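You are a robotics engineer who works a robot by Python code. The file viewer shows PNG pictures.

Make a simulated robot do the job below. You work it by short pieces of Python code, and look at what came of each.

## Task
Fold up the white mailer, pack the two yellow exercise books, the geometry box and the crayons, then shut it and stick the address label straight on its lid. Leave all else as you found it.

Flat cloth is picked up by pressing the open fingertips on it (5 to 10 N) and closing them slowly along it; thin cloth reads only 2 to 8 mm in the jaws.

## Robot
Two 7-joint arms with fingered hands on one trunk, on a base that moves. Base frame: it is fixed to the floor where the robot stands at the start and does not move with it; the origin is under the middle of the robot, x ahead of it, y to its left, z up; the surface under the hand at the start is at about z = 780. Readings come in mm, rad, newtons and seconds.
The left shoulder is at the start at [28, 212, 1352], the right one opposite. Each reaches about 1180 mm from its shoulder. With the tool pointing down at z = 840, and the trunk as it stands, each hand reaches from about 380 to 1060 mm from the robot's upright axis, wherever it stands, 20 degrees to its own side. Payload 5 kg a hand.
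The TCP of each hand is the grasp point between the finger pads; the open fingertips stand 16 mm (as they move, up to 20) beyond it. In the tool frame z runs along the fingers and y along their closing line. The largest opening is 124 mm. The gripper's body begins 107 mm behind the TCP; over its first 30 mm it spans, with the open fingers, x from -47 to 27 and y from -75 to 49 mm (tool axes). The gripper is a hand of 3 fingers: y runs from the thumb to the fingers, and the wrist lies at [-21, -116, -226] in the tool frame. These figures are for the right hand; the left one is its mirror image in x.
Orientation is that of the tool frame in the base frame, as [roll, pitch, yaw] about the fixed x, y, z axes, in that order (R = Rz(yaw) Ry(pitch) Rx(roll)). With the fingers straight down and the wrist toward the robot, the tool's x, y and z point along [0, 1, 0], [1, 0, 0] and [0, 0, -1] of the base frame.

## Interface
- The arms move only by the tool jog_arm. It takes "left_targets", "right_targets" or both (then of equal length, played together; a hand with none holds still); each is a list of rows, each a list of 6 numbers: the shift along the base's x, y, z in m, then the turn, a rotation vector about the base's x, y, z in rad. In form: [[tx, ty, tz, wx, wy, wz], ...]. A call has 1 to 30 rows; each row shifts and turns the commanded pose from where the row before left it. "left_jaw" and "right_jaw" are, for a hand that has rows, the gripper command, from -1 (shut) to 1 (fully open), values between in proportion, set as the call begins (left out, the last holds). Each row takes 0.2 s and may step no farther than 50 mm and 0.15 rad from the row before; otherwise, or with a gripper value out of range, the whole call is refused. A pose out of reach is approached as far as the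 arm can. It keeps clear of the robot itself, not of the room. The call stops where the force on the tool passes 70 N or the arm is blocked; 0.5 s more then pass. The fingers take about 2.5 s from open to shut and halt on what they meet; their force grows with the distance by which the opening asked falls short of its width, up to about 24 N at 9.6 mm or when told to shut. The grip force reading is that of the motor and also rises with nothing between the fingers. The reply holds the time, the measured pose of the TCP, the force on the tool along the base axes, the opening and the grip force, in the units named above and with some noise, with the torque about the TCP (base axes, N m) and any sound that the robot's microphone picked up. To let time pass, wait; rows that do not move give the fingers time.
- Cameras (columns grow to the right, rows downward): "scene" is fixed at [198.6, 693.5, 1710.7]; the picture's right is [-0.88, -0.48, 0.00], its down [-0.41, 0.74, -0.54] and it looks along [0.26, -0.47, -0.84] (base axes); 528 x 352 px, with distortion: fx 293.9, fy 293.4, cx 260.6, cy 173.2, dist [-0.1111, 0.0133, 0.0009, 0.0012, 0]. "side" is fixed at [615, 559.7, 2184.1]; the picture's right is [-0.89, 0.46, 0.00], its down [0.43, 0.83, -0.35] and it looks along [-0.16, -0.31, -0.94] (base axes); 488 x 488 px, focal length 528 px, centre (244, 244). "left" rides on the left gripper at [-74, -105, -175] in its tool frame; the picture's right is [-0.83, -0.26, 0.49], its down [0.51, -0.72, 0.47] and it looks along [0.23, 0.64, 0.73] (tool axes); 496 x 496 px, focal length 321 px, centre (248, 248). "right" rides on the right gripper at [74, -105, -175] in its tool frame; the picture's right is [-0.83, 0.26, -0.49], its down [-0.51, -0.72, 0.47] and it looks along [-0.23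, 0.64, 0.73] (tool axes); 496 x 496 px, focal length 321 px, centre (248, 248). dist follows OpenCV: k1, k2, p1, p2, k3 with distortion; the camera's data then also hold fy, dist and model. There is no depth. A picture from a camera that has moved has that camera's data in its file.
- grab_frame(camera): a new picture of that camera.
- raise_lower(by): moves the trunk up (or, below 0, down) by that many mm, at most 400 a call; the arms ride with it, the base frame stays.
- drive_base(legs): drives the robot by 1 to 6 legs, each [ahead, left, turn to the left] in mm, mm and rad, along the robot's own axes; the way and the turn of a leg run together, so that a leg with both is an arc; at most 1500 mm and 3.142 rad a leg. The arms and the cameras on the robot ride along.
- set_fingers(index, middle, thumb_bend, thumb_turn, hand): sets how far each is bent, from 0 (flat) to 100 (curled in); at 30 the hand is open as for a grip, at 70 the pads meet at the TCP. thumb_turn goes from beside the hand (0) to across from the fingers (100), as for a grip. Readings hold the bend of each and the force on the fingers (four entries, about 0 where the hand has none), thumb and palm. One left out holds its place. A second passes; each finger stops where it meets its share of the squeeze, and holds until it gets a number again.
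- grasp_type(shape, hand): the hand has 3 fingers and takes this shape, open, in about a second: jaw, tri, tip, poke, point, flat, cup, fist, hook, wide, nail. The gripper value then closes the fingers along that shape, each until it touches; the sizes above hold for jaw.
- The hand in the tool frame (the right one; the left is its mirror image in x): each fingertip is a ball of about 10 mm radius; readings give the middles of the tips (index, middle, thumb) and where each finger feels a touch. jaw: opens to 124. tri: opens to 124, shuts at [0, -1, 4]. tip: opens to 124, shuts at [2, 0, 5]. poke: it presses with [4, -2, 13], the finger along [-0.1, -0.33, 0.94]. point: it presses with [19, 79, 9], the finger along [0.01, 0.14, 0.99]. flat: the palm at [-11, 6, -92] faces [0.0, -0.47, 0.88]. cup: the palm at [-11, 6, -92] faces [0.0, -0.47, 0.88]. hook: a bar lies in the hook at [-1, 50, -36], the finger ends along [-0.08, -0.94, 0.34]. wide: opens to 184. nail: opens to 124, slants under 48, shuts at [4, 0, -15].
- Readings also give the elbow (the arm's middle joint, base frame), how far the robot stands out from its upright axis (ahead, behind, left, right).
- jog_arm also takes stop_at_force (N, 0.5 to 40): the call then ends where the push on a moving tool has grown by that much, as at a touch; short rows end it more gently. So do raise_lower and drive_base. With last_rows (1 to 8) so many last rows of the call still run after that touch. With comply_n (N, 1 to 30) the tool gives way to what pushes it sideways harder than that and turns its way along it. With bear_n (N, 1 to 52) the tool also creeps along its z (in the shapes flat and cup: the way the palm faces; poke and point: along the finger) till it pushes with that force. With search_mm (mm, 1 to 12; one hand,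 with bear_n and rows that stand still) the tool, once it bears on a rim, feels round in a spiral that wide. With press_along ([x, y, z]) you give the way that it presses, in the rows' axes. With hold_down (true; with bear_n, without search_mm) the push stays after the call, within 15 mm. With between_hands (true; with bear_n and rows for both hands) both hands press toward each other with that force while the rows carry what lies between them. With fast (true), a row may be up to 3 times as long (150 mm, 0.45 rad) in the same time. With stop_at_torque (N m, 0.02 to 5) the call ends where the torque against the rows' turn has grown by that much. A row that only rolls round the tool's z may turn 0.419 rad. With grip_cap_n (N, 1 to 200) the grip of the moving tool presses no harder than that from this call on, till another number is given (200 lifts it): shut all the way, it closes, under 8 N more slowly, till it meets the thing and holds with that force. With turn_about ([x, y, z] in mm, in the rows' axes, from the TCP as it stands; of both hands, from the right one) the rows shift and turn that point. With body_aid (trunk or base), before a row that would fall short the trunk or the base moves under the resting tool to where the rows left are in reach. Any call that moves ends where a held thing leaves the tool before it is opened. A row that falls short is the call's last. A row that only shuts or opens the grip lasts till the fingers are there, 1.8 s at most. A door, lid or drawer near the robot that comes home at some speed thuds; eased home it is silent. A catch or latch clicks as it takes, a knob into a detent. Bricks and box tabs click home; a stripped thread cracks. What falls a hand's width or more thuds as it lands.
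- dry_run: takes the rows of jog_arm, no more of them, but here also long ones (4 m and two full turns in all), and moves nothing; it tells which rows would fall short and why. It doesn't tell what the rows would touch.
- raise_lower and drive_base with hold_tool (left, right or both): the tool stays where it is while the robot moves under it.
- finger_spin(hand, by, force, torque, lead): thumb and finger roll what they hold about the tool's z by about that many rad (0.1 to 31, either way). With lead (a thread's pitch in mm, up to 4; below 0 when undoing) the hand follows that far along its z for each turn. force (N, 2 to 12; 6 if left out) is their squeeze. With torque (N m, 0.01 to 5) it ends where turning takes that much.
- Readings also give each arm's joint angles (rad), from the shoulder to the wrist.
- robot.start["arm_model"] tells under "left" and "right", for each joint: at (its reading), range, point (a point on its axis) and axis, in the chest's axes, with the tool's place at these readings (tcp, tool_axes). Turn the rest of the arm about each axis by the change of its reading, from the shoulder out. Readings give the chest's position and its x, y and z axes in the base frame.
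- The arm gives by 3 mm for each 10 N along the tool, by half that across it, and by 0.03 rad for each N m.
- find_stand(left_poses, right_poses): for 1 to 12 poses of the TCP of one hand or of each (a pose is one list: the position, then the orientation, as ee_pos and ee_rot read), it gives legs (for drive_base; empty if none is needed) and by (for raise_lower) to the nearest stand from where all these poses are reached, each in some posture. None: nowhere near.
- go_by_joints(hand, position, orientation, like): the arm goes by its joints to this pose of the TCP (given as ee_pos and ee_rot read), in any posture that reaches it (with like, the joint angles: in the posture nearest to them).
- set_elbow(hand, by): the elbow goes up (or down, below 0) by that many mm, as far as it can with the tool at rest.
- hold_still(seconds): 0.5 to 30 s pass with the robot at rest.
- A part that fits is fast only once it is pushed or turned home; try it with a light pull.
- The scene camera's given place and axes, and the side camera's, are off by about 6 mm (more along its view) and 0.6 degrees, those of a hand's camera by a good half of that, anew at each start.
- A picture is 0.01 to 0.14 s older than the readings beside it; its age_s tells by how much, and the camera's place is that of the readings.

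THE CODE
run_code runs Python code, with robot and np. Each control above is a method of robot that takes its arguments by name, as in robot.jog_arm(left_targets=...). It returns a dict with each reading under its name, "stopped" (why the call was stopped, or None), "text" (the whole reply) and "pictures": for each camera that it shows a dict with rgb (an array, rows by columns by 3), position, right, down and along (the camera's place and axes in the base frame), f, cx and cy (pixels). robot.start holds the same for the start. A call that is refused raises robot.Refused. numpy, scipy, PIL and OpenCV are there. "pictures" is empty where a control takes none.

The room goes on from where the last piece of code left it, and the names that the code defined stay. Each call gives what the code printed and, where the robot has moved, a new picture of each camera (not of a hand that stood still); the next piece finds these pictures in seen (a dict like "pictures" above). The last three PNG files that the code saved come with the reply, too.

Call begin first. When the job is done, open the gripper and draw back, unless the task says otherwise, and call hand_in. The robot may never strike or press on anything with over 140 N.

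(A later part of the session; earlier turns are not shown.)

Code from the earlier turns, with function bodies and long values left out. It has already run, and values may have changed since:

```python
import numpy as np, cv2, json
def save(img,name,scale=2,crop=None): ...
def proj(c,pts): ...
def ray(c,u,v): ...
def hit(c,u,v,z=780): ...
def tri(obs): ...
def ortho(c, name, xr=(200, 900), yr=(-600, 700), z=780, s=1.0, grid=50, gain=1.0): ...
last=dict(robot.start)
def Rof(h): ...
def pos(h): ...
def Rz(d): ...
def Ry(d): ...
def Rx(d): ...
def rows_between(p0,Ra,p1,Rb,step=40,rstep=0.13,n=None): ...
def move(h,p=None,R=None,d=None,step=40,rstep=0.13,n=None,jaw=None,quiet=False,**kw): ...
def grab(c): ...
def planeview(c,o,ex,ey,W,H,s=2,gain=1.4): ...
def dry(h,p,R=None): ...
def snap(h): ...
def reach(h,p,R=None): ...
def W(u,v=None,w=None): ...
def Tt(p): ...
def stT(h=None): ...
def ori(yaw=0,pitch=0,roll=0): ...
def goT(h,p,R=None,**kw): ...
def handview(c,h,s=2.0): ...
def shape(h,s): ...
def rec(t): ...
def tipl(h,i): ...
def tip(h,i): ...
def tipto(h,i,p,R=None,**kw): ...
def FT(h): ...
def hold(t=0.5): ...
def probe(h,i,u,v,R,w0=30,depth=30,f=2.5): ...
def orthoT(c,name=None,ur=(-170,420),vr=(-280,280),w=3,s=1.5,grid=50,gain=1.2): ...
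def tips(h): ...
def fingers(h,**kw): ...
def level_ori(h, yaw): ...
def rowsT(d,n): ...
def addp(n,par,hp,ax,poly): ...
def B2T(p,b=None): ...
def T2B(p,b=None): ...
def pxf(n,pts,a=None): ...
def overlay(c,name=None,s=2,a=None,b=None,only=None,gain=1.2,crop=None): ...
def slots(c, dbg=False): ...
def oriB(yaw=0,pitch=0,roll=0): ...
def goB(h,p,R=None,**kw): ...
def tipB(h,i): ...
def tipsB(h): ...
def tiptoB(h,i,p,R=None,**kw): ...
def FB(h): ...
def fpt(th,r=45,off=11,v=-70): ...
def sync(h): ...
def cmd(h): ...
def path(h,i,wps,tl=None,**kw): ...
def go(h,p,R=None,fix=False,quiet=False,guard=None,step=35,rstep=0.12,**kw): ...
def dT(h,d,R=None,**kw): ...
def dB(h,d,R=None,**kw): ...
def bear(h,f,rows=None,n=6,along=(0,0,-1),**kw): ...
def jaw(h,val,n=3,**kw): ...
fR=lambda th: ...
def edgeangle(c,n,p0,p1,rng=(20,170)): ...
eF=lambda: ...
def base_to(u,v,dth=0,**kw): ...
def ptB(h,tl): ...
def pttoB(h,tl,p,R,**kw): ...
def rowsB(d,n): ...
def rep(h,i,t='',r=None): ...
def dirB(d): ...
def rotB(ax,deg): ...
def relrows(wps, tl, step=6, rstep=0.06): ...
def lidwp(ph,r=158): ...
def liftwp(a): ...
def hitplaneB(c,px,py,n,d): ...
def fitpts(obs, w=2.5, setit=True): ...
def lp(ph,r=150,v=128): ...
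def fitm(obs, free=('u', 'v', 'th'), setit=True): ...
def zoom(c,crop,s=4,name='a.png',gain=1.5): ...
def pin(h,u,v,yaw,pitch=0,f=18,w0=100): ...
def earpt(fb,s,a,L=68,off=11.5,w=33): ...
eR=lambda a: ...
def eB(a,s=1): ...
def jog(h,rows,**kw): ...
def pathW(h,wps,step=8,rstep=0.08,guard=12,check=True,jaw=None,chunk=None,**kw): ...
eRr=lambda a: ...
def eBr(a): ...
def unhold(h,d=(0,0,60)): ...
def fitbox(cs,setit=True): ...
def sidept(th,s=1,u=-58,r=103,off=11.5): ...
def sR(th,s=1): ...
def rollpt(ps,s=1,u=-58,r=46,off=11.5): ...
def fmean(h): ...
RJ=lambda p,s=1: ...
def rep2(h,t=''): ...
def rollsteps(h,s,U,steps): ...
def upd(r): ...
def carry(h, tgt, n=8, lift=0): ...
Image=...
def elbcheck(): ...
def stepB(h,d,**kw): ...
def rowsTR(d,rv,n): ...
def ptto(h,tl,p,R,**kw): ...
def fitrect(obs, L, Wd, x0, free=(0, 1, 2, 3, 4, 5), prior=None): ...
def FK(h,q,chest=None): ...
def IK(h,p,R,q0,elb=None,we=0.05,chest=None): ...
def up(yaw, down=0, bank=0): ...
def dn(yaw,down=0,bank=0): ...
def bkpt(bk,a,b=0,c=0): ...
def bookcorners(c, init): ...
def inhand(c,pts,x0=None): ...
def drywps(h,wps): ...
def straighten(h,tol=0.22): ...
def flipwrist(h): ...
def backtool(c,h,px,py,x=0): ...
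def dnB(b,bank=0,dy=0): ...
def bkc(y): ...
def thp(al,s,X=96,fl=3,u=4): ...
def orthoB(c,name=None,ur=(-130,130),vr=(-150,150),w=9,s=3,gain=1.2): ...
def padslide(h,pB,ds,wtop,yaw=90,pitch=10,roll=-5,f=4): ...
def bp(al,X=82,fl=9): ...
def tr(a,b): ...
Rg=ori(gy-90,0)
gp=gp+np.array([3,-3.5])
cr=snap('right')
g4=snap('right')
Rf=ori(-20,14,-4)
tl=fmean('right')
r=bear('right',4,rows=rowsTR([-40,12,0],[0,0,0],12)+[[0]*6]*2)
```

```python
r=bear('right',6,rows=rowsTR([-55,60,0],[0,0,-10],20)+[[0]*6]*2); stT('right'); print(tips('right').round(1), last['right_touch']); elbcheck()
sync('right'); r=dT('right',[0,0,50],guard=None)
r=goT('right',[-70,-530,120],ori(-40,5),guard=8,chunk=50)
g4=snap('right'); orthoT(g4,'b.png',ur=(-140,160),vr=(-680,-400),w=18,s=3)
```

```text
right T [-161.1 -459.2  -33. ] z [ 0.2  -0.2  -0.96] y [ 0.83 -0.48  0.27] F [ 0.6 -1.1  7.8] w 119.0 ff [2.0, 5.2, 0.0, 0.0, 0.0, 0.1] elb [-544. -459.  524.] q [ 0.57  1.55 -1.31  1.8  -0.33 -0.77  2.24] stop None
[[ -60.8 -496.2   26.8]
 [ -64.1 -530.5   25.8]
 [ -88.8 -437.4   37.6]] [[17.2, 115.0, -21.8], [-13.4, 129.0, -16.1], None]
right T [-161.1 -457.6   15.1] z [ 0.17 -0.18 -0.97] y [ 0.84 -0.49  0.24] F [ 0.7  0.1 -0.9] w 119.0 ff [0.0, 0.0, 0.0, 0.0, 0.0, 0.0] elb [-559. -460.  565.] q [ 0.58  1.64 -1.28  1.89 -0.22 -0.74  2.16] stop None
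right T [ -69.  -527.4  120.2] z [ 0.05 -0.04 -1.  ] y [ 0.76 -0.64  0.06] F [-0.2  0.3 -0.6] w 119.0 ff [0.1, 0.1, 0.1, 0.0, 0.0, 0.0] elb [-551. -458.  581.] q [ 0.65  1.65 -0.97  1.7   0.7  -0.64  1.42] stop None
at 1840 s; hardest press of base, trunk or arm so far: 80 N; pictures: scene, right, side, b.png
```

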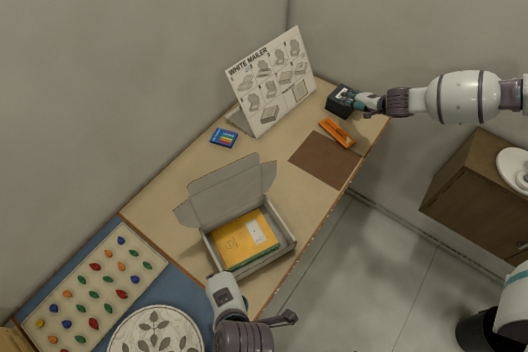

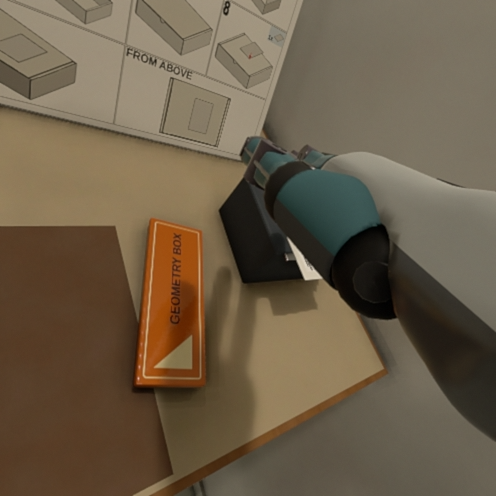

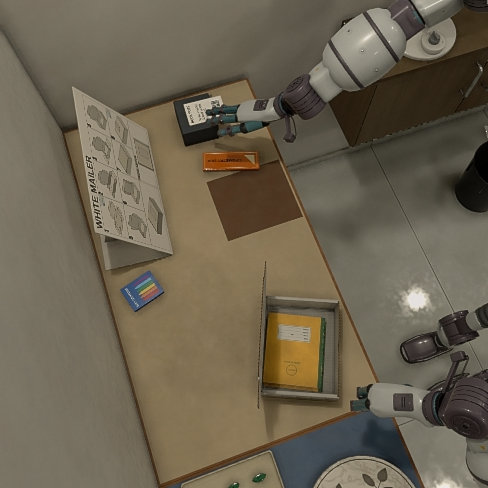

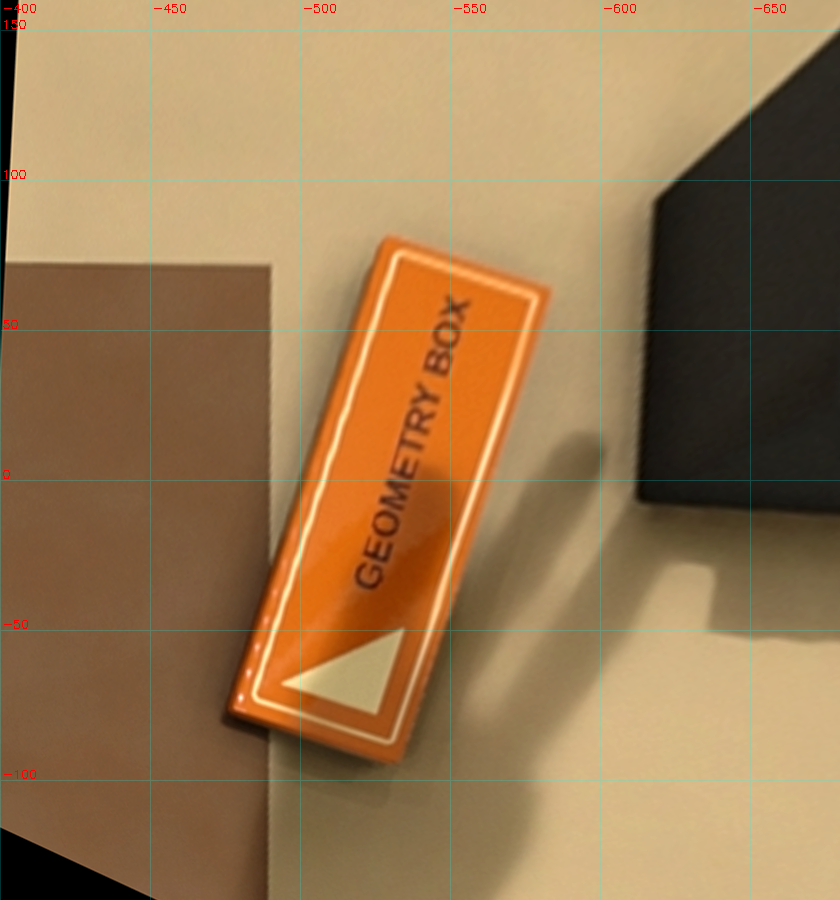

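```python
gc=np.array([-6.,-532.]); gy=-18.2; ax=np.array([np.cos(np.radians(gy)),np.sin(np.radians(gy))]); lf=np.array([-ax[1],ax[0]])
gp=gc+2*ax; Rg=ori(gy-90,0)
r=dT('right',[0,20,30],guard=8)
shape('right','jaw'); hold(2.0); sync('right'); jaw('right',78/62-1,n=5); sync('right')
r=goT('right',[gp[0],gp[1],120],Rg,guard=8,chunk=50); assert not r['stopped']
r=goT('right',[gp[0],gp[1],50],Rg,guard=3,fix=True); assert not r['stopped']
g5=snap('right'); orthoT(g5,'a.png',ur=(-140,160),vr=(-680,-400),w=18,s=3)
r=goT('right',[gp[0],gp[1],17],Rg,guard=3,step=4); print(r['stopped'],last['right_finger forces']); assert not r['stopped']
ims=[]
for op in [66,61,57,53]:
    jaw('right',op/62-1,n=1,grip_cap_n=6); print(op,last['right_grip_width'],last['right_finger forces'],last['right_touch'] if max(last['right_finger forces'])>0.3 else None,FT('right').round(1),last['time'])
    ims.append(grab('right')['rgb'][130:430,0:330])
Image.fromarray(cv2.resize(np.vstack([np.hstack(ims[:2]),np.hstack(ims[2:])]).astype(np.uint8),None,fx=1.6,fy=1.6)).save('b.png')
```

```text
right T [ -69.5 -507.9  148.5] z [ 0.05 -0.04 -1.  ] y [ 0.76 -0.64  0.06] F [-0.3 -0.2  1.4] w 119.0 ff [0.0, 0.0, 0.0, 0.0, 0.0, 0.0] elb [-559. -455.  599.] q [ 0.67  1.69 -0.95  1.78  0.72 -0.69  1.43] stop None
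right T [  -4.5 -532.8  118.3] z [-0.    0.01 -1.  ] y [-0.31 -0.95 -0.01] F [-0.6  0.9 -0.6] w 77.6 ff [0.1, 0.1, 0.1, 0.1, 0.0, 0.0] elb [-424. -412.  423.] q [ 0.93  1.19 -0.81  1.34  0.72 -1.67  1.98] stop None
right T [  -3.3 -532.7   49.4] z [ 0.  0. -1.] y [-0.31 -0.95 -0.  ] F [-0.4  0.1 -0.3] w 77.6 ff [0.1, 0.0, 0.0, 0.0, 0.0, 0.1] elb [-412. -400.  394.] q [ 0.9   1.13 -0.85  1.26  0.68 -1.57  2.01] stop None
right T [  -2.5 -533.6   17. ] z [-0. -0. -1.] y [-0.31 -0.95  0.  ] F [ 0.3 -0.2  0.1] w 77.6 ff [0.0, 0.0, 0.0, 0.0, 0.0, 0.1] elb [-406. -390.  379.] q [ 0.88  1.09 -0.86  1.2   0.65 -1.53  2.01] stop None
None [0.0, 0.0, 0.0, 0.0, 0.0, 0.1]
66 64.8 [0.0, 0.0, 0.0, 0.1, 0.0, 0.0] None [ 0.4 -0.  -0.7] 1862.6
61 61.5 [0.1, 0.1, 0.0, 0.0, 0.3, 0.1] None [ 1.   0.4 -0.7] 1863.5
57 55.7 [2.2, 1.5, 0.0, 0.0, 3.6, 0.0] [[7.3, 30.3, 5.2], [-15.3, 29.7, 5.2], [0.4, -30.0, 3.6]] [0.6 0.3 0.5] 1864.4
53 56.4 [3.4, 2.0, 0.0, 0.0, 5.3, 0.0] [[8.1, 29.8, 5.5], [-14.9, 30.7, 4.2], [0.1, -29.8, 4.1]] [-1.  -0.1 -0.1] 1865.0
at 1865 s; hardest press of base, trunk or arm so far: 80 N; pictures: scene, right, side, a.png, b.png
```

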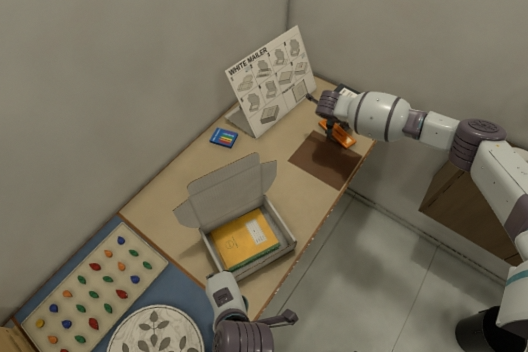

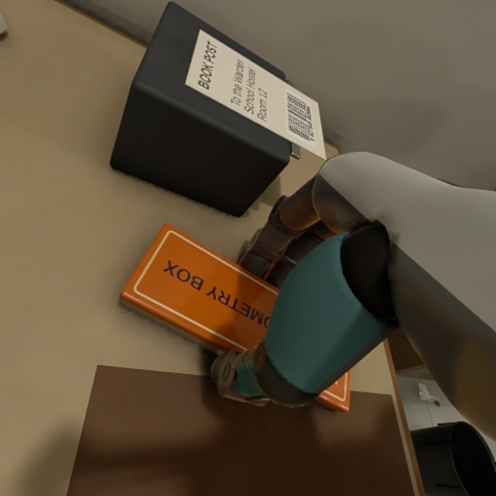

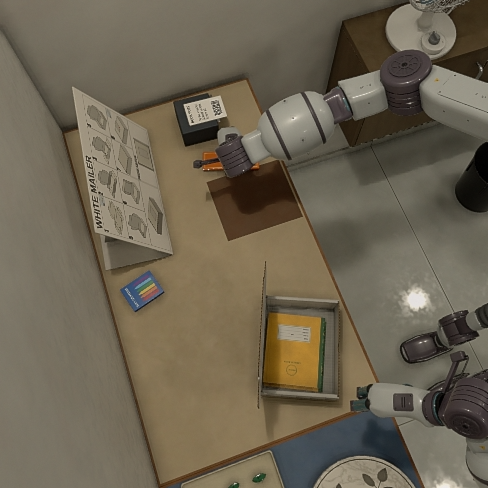

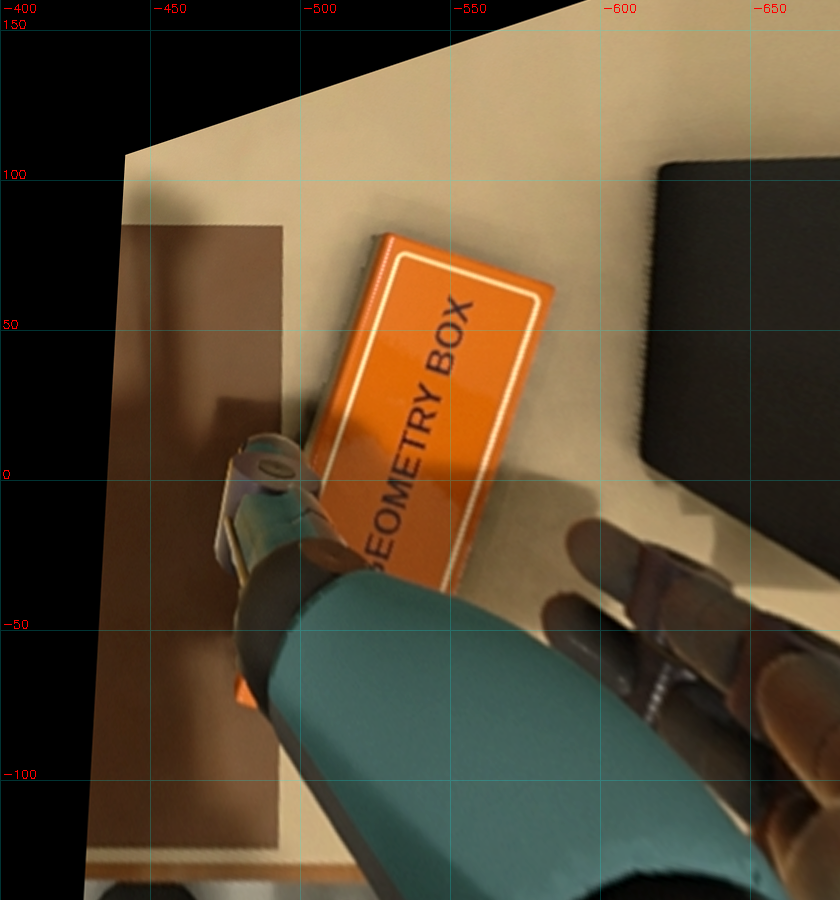

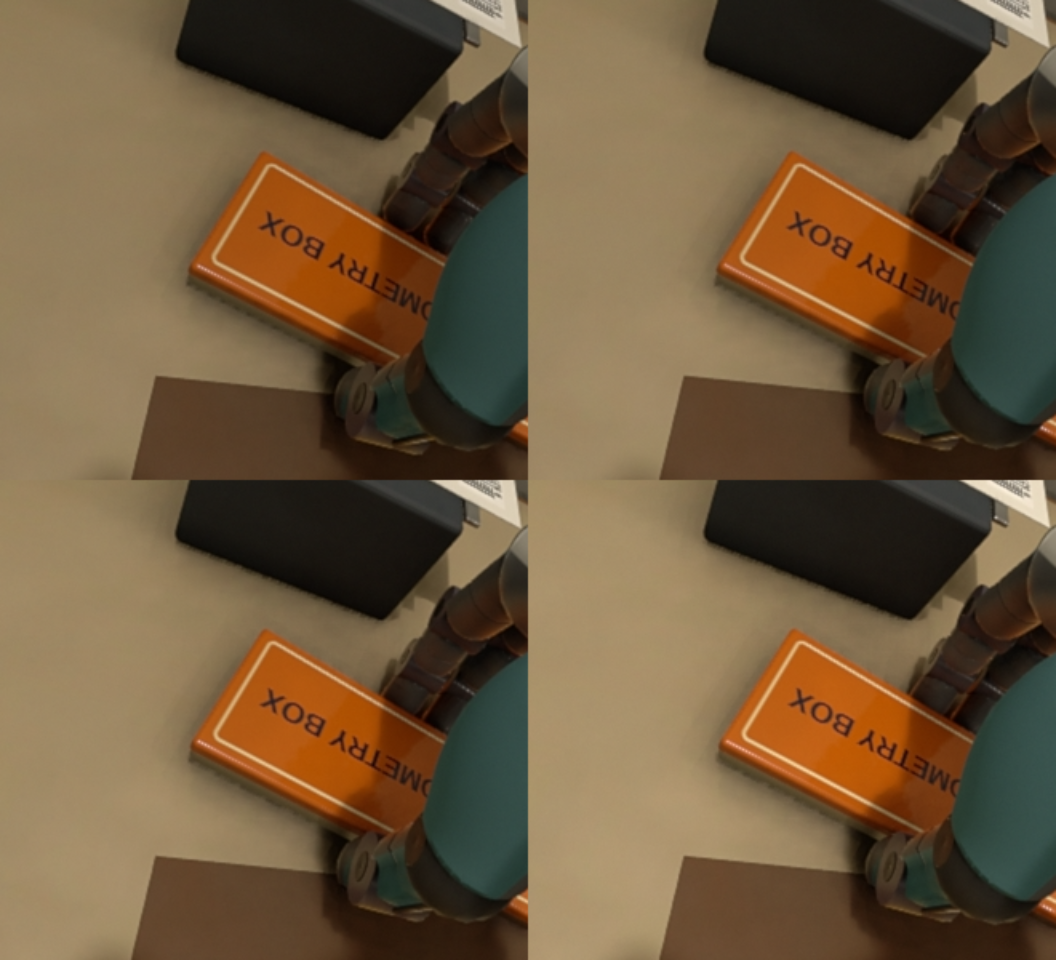

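```python
ims=[]
def shot(t=''):
    c=grab('right'); ims.append(c['rgb'][130:430,0:330]); print(t,last['right_grip_width'],last['right_finger forces'],last['right_touch'],FT('right').round(1),last['time'])
def sheet(name='b.png',cols=2,s=1.6):
    L=list(ims)
    while len(L)%cols: L.append(np.zeros_like(L[0]))
    Image.fromarray(cv2.resize(np.vstack([np.hstack(L[i:i+cols]) for i in range(0,len(L),cols)]).astype(np.uint8),None,fx=s,fy=s)).save(name)
jaw('right',48/62-1,n=1,grip_cap_n=9); shot('9N'); hold(0.7); shot('wait')
sync('right'); r=pathW('right',[(pos('right')+[0,0,10],Rg)],step=4,guard=None); shot('lift'); hold(1.0); shot('wait'); sheet()
```

```text
9N 55.3 [5.5, 3.1, 0.0, 0.1, 8.5, 0.0] [[7.8, 30.6, 5.0], [-14.7, 30.0, 5.2], [-0.1, -29.7, 3.3]] [-1.  -0.9 -0.9] 1865.6
wait 55.6 [5.4, 3.4, 0.1, 0.0, 8.5, 0.1] [[8.1, 30.4, 5.3], [-15.0, 30.5, 4.8], [-0.1, -29.9, 2.7]] [-0.1 -0.7  0.7] 1866.3
lift 55.6 [5.4, 3.1, 0.0, 0.0, 8.6, 0.1] [[8.4, 30.2, 4.7], [-15.0, 29.9, 4.7], [0.3, -29.4, 3.5]] [-0.4 -0.3 -1.3] 1867.3
wait 55.6 [5.5, 3.1, 0.0, 0.0, 8.5, 0.0] [[7.8, 30.5, 4.6], [-14.5, 30.1, 4.4], [0.2, -30.2, 3.4]] [ 0.4  0.2 -1. ] 1868.3
at 1868 s; hardest press of base, trunk or arm so far: 80 N; pictures: scene, right, side, b.png
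```

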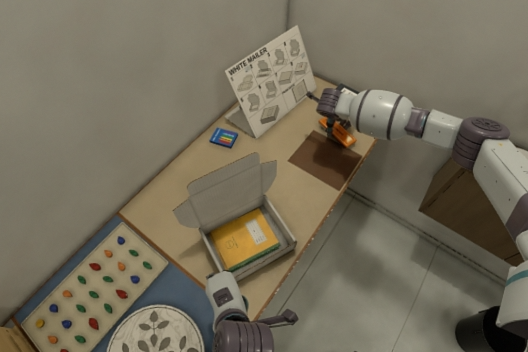

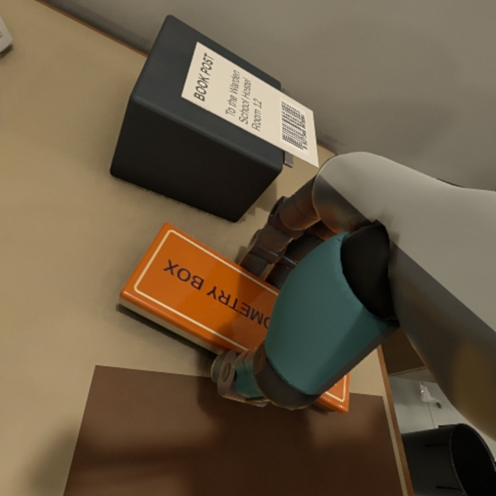

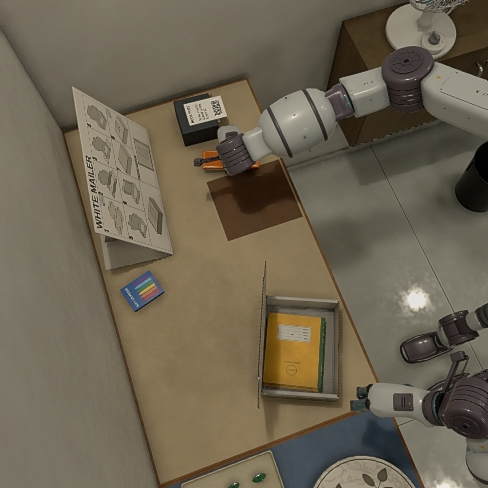

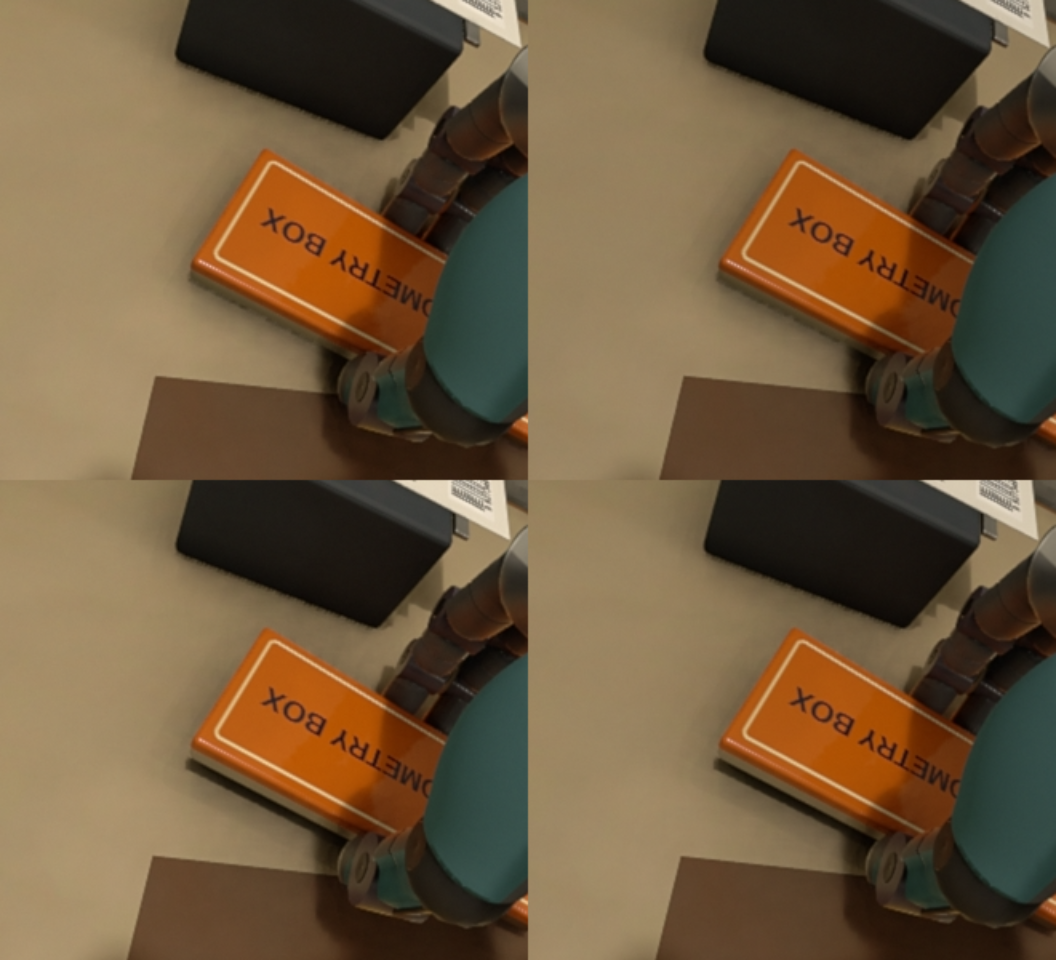

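```python
cl=snap('left'); zoom(cl,(220,40,496,330),3.3,'a.png',1.2)
overlay(cl,'b.png',2,only=['F','B','oR','oL','base'])
sync('right')
for p_,R_ in [(W([-15,-470,40]),ori(-95,0)),(W([-50,-300,45]),ori(-45,0)),(W([-70,-230,60]),ori(-25,0))]:
    r=pathW('right',[(p_,R_)],step=20,rstep=0.1,guard=None,chunk=70); stT('right'); assert not r['stopped']
```

```text
right T [ -15.9 -470.6   40.2] z [-0. -0. -1.] y [-0.09 -1.    0.  ] F [-0.1  0.6 -1.2] w 55.6 ff [5.5, 3.2, 0.0, 0.0, 8.5, 0.1] elb [-441. -414.  404.] q [ 0.82  1.2  -0.88  1.48  0.66 -1.52  2.  ] stop None
right T [ -52.  -300.4   45.6] z [-0. -0. -1.] y [ 0.71 -0.71  0.  ] F [ 0.1 -0.1 -0.3] w 55.6 ff [5.4, 3.1, 0.1, 0.0, 8.5, 0.0] elb [-495. -440.  453.] q [ 0.68  1.35 -0.95  1.95  0.46 -1.16  1.68] stop None
right T [ -73.5 -229.9   60.1] z [-0. -0. -1.] y [ 0.91 -0.42 -0.  ] F [-0.3 -0.2 -1.5] w 55.6 ff [5.4, 3.1, 0.1, 0.0, 8.4, 0.1] elb [-503. -445.  470.] q [ 0.69  1.4  -1.01  2.09  0.42 -1.02  1.51] stop None
at 1876 s; hardest press of base, trunk or arm so far: 80 N; pictures: scene, right, side, a.png, b.png
```

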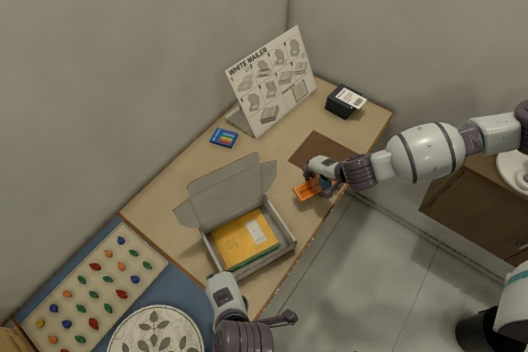

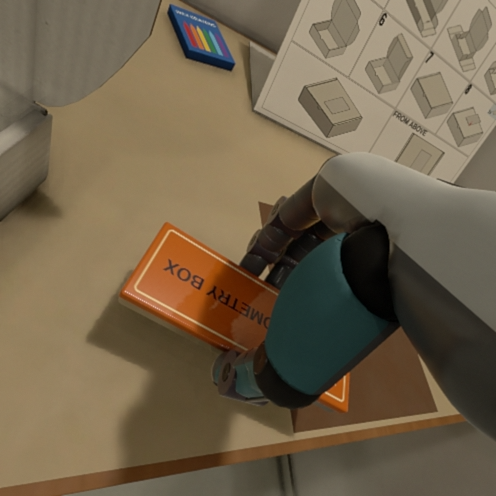

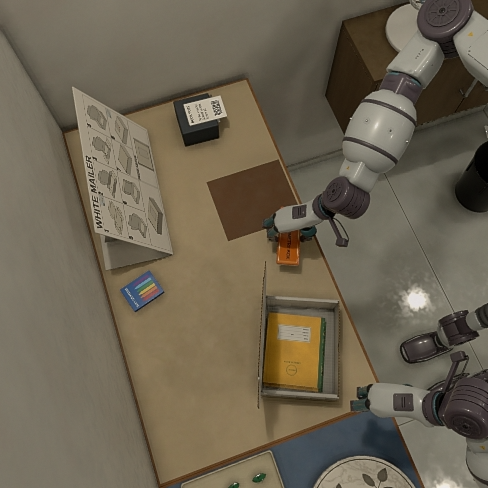

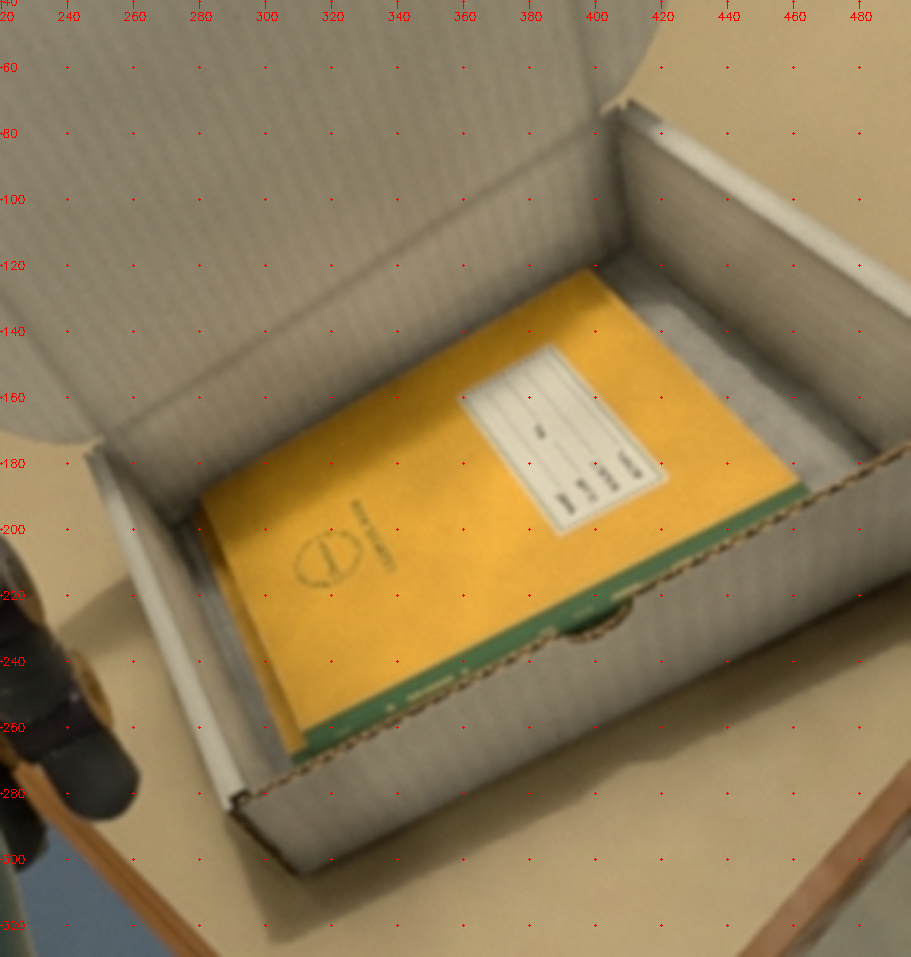

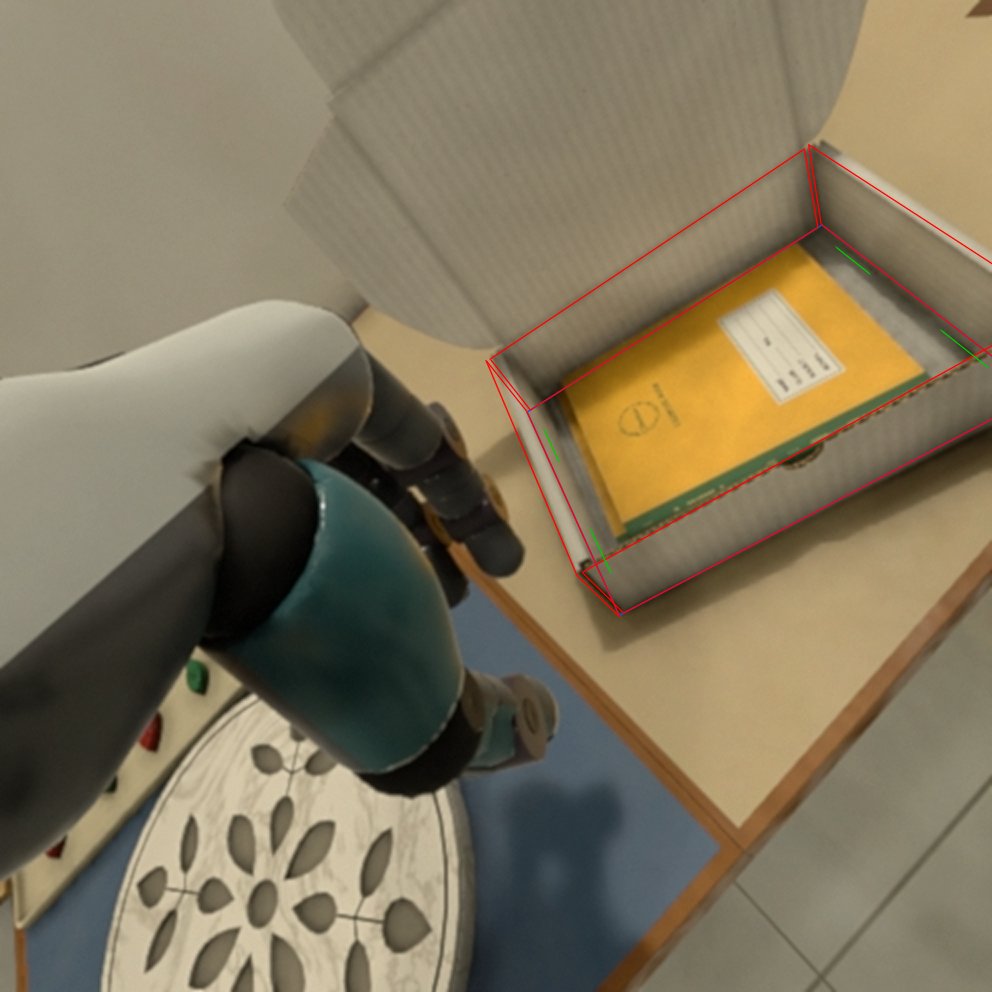

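```python
fitm([(cl,293,283,'F',(-157.5,119)),(cl,249,176,'B',(157.5,119)),(cl,408,73,'B',(157.5,-119)),(cl,311,304,'base',(-96,122),0)])
Rp=oriB(0,0)
for p_,R_ in [(W([-75,-200,108]),Rp),(W(B2T([0,-100,108])),Rp),(W(B2T([8,0,105])),Rp)]:
    r=pathW('right',[(p_,R_)],step=20,rstep=0.1,guard=None,chunk=90); stT('right'); assert not r['stopped']
hold(0.5); cr=snap('right'); overlay(cr,'b.png',2,only=['F','B','oR','oL','base']); cl=snap('left'); save(cl,'a.png',2)
```

```text
fit {'u': 8.0, 'v': 53.4, 'th': -23.9} res [-0.6 -0.4 -0.7 -0.5  0.1 -1.6  0.4  1.6]
right T [ -76.2 -200.5  108.7] z [-0.  0. -1.] y [ 0.91 -0.41 -0.  ] F [-0.3 -0.3 -0.5] w 55.6 ff [5.3, 3.1, 0.0, 0.1, 8.5, 0.1] elb [-504. -450.  483.] q [ 0.73  1.42 -0.97  2.19  0.48 -1.11  1.49] stop None
right T [-32.9 -37.7 108.6] z [-0.  0. -1.] y [ 0.91 -0.41 -0.  ] F [-0.3  0.2 -1.6] w 55.6 ff [4.8, 3.8, 0.0, 0.0, 8.6, 0.0] elb [-403. -373.  352.] q [ 0.87  1.04 -1.02  2.19  0.39 -1.5   1.48] stop None
right T [ 13.4  50.4 104.4] z [-0.  0. -1.] y [ 0.91 -0.41 -0.  ] F [ 1.3  0.9 -0.6] w 55.4 ff [5.2, 3.2, 0.0, 0.0, 8.5, 0.0] elb [-329. -297.  301.] q [ 0.96  0.8  -1.05  2.07  0.34 -1.62  1.46] stop None
at 1882 s; hardest press of base, trunk or arm so far: 80 N; pictures: scene, right, side, b.png, a.png
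```

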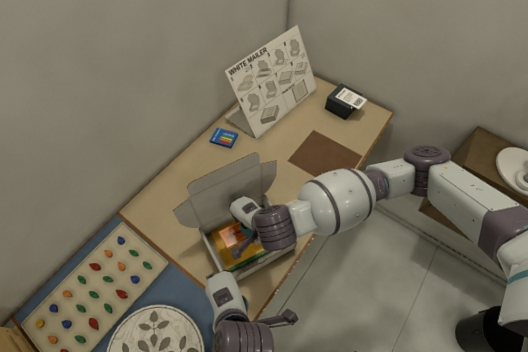

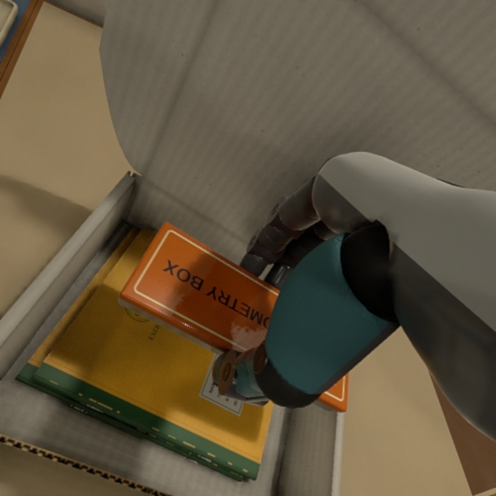

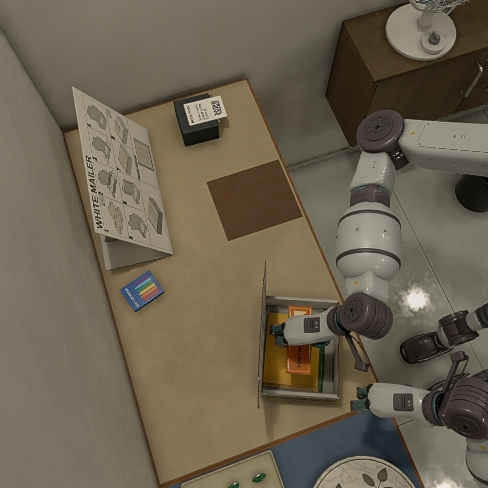

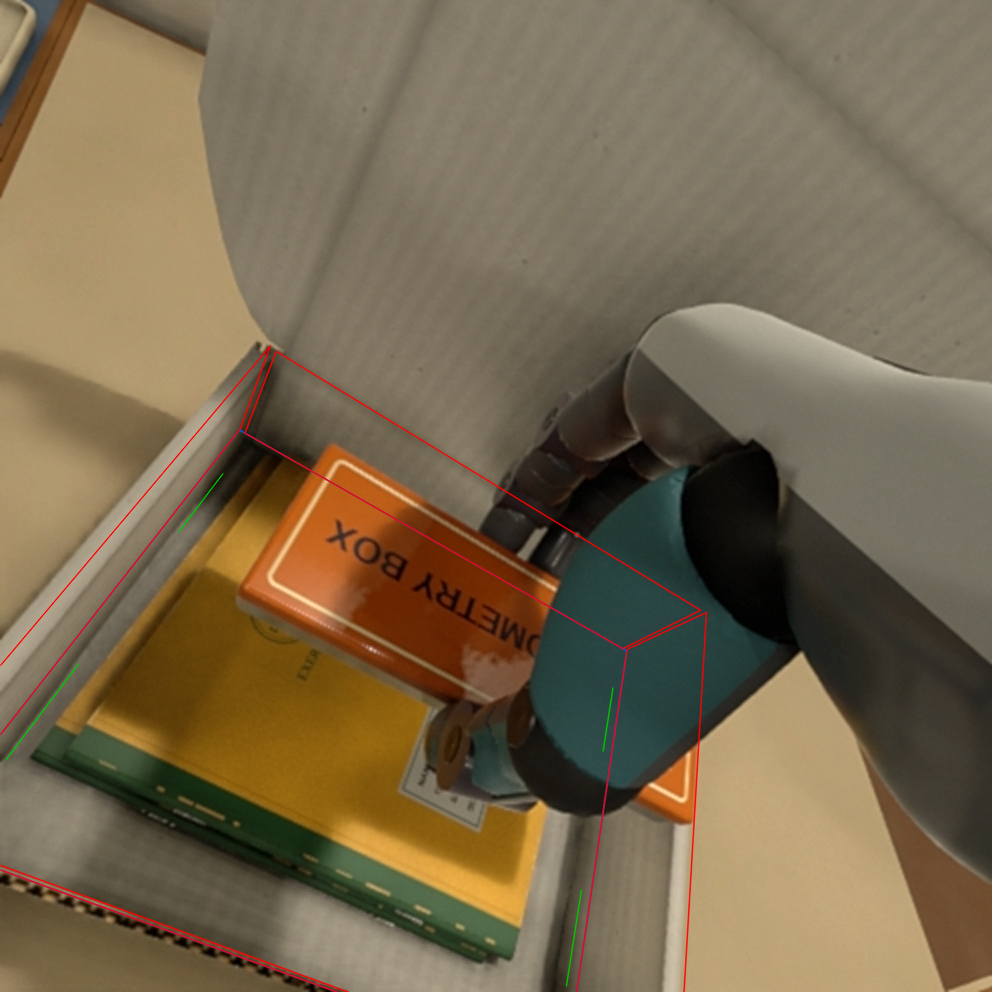

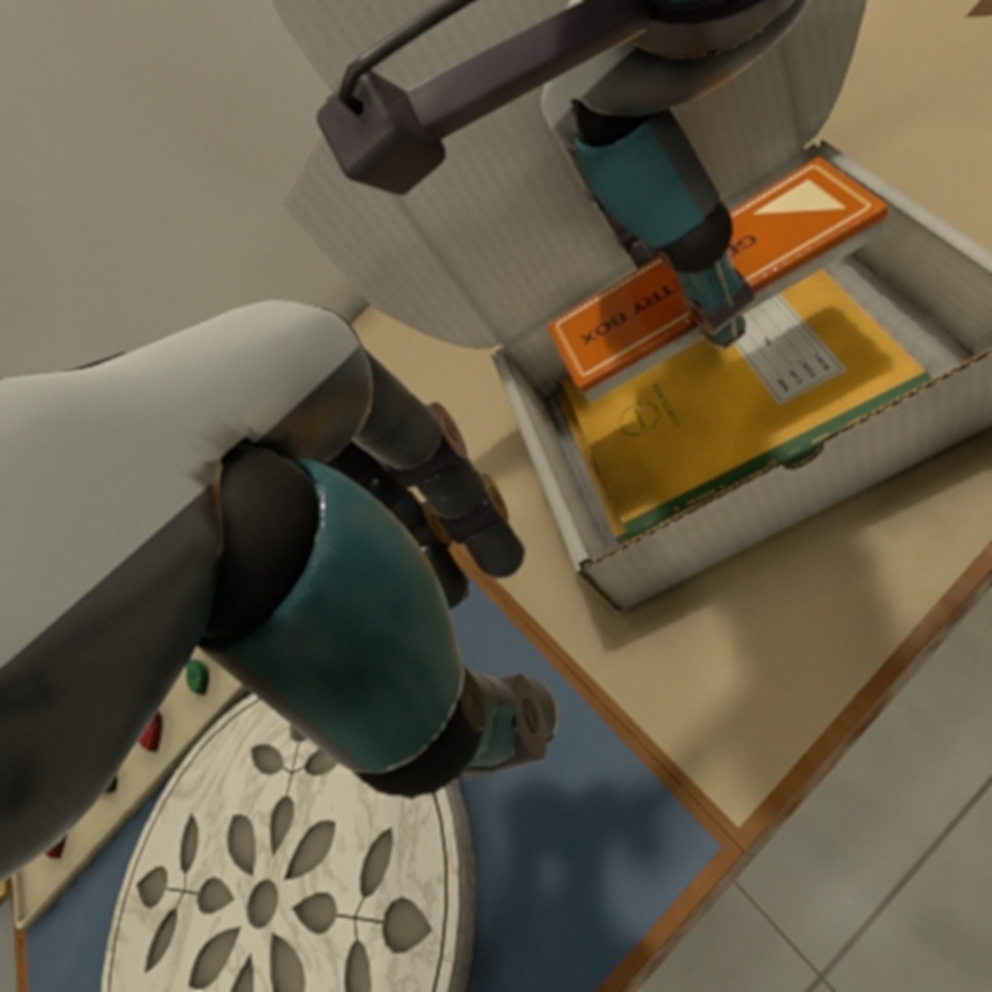

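```python
r=goB('right',[14,0,42],Rp,guard=3,step=8); assert not r['stopped']
r=goB('right',[14,0,28],Rp,guard=2.5,step=2); print(r['stopped'],T2B(Tt(pos('right'))).round(1))
jaw('right',68/62-1,n=3); hold(0.5); rep2('right'); sync('right')
r=dB('right',[0,0,40],guard=3,step=6); r=dB('right',[-20,0,90],guard=4)
cr=snap('right'); orthoB(cr,'a.png',w=33)
```

```text
right T [18.4 48.2 41.4] z [-0.  0. -1.] y [ 0.91 -0.41 -0.  ] F [ 0.  -0.9 -0.7] w 55.0 ff [4.9, 3.3, 0.0, 0.0, 8.3, 0.0] elb [-342. -297.  284.] q [ 0.9   0.79 -1.09  1.98  0.27 -1.52  1.48] stop None
STOP stopped in row 8 (right hand): the force on the tool changed by as much as was asked; the commanded pose now lies on the row's line, as far along as the tool got
right T [19.  48.2 32. ] z [-0.  0. -1.] y [ 0.91 -0.41 -0.  ] F [-0.6 -0.1  0.2] w 55.4 ff [5.2, 3.4, 0.0, 0.1, 8.5, 0.0] elb [-343. -291.  280.] q [ 0.89  0.78 -1.09  1.96  0.26 -1.5   1.48] stop stopped in row 8 (right hand): the force on the tool changed by as much as was asked; the commanded pose now lies on the row's line, as far along as the tool got
stopped in row 8 (right hand): the force on the tool changed by as much as was asked; the commanded pose now lies on the row's line, as far along as the tool got [12.2 -0.3 32. ]
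 fing [55.4 -4.6 27.2] thumb [-32.9  -0.2  28.4] F [-0.3 -0.4  0.1] w 67.3 ff [0.0, 0.0, 0.0, 0.1, 0.0, 0.0] | other F [-0.1  0.3  0. ]
right T [19.8 48.9 70.8] z [-0.  0. -1.] y [ 0.91 -0.41 -0.  ] F [0.2 0.5 0.6] w 67.3 ff [0.1, 0.0, 0.0, 0.0, 0.1, 0.1] elb [-339. -292.  290.] q [ 0.91  0.79 -1.06  2.02  0.3  -1.57  1.46] stop None
right T [  2.6  56.5 161.2] z [-0.  0. -1.] y [ 0.91 -0.41 -0.  ] F [0.2 0.1 0.8] w 67.3 ff [0.1, 0.1, 0.0, 0.0, 0.0, 0.0] elb [-319. -301.  315.] q [ 1.    0.81 -1.01  2.16  0.4  -1.74  1.45] stop None
at 1898 s; hardest press of base, trunk or arm so far: 80 N; pictures: scene, right, side, a.png
```

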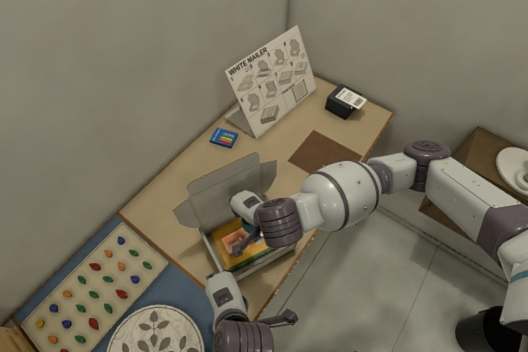

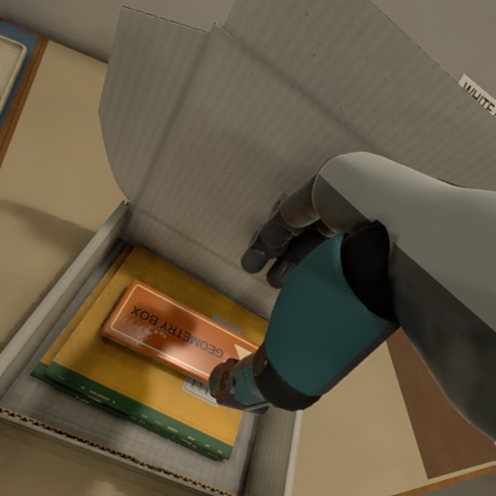

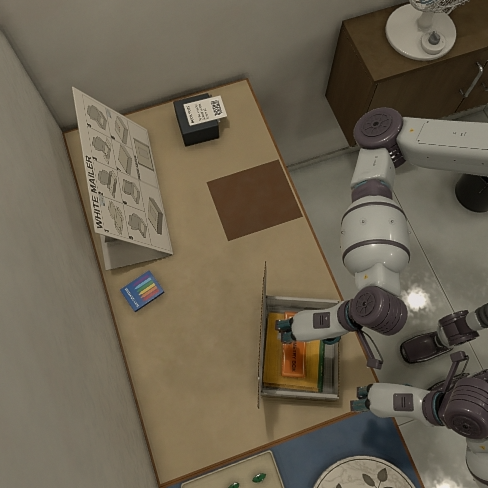

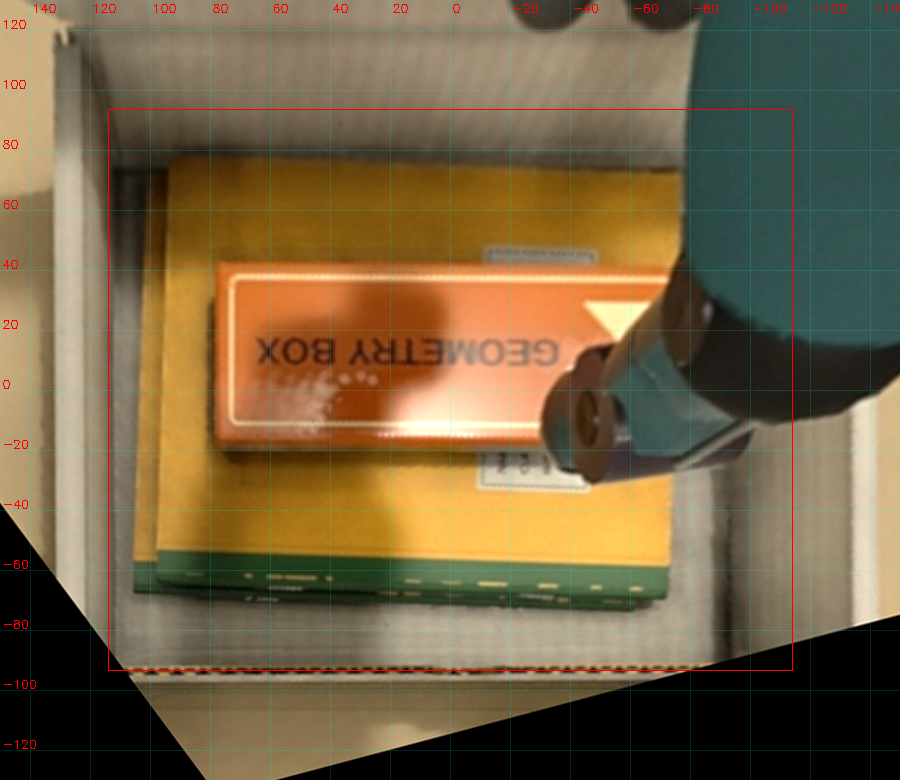

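```python
jaw('right',-0.97,n=6); hold(0.5); sync('right')
Rq=oriB(90,0)
r=goB('right',[-48,-18,120],Rq,guard=6); assert not r['stopped']
r=goB('right',[-48,-18,50],Rq,guard=3,step=10); assert not r['stopped']
r=goB('right',[-48,-18,34],Rq,guard=3,step=4); assert not r['stopped']
r=goB('right',[0,-18,34],Rq,guard=3,step=4); rep2('right')
sync('right'); r=dB('right',[-8,0,0],guard=3); r=dB('right',[0,0,110],guard=4)
cl=snap('left'); save(cl,'b.png',2); cr=snap('right'); orthoB(cr,'a.png',w=33)
```

```text
right T [-44.   57.5 121.7] z [ 0.    0.01 -1.  ] y [0.4  0.91 0.01] F [ 0.3  0.2 -0.8] w 0.2 ff [0.0, 0.0, 0.1, 0.0, 0.0, 0.1] elb [-365. -385.  408.] q [ 1.11  1.08 -1.19  2.01  1.37 -0.84 -0.34] stop None
right T [-43.   55.9  50.2] z [ 0.01 -0.   -1.  ] y [0.4  0.92 0.  ] F [ 0.6  0.4 -0.5] w 0.2 ff [0.1, 0.0, 0.1, 0.0, 0.0, 0.0] elb [-366. -373.  378.] q [ 1.05  1.04 -1.24  1.93  1.31 -0.75 -0.38] stop None
right T [-43.2  55.2  34.4] z [ 0.01 -0.   -1.  ] y [0.4  0.92 0.  ] F [ 0.1 -0.4  0.1] w 0.2 ff [0.0, 0.1, 0.0, 0.0, 0.0, 0.0] elb [-365. -369.  373.] q [ 1.03  1.03 -1.25  1.91  1.31 -0.74 -0.4 ] stop None
right T [ 0.4 37.5 34.4] z [ 0.01 -0.   -1.  ] y [0.4  0.92 0.  ] F [-0.2  0.2 -0.3] w 0.2 ff [0.1, 0.1, 0.0, 0.1, 0.0, 0.0] elb [-352. -359.  370.] q [ 1.06  0.99 -1.22  1.79  1.42 -0.76 -0.53] stop None
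 fing [  2.9 -12.6  30. ] thumb [ -0.6 -24.6  32.2] F [-0.3  0.1 -0.3] w 0.2 ff [0.1, 0.1, 0.0, 0.1, 0.0, 0.0] | other F [0.6 0.8 0.5]
right T [-7.5 40.2 35. ] z [ 0.01 -0.   -1.  ] y [0.4  0.92 0.  ] F [-0.1 -0.  -0.5] w 0.2 ff [0.1, 0.0, 0.1, 0.1, 0.0, 0.1] elb [-356. -360.  371.] q [ 1.06  1.   -1.22  1.81  1.4  -0.76 -0.51] stop None
right T [ -4.9  39.5 144. ] z [ 0.01 -0.   -1.  ] y [0.4  0.92 0.  ] F [-0.   0.9 -0.1] w 0.2 ff [0.0, 0.0, 0.0, 0.0, 0.1, 0.0] elb [-356. -378.  411.] q [ 1.16  1.06 -1.17  1.94  1.45 -0.89 -0.41] stop None
at 1924 s; hardest press of base, trunk or arm so far: 80 N; pictures: scene, right, side, b.png, a.png
```

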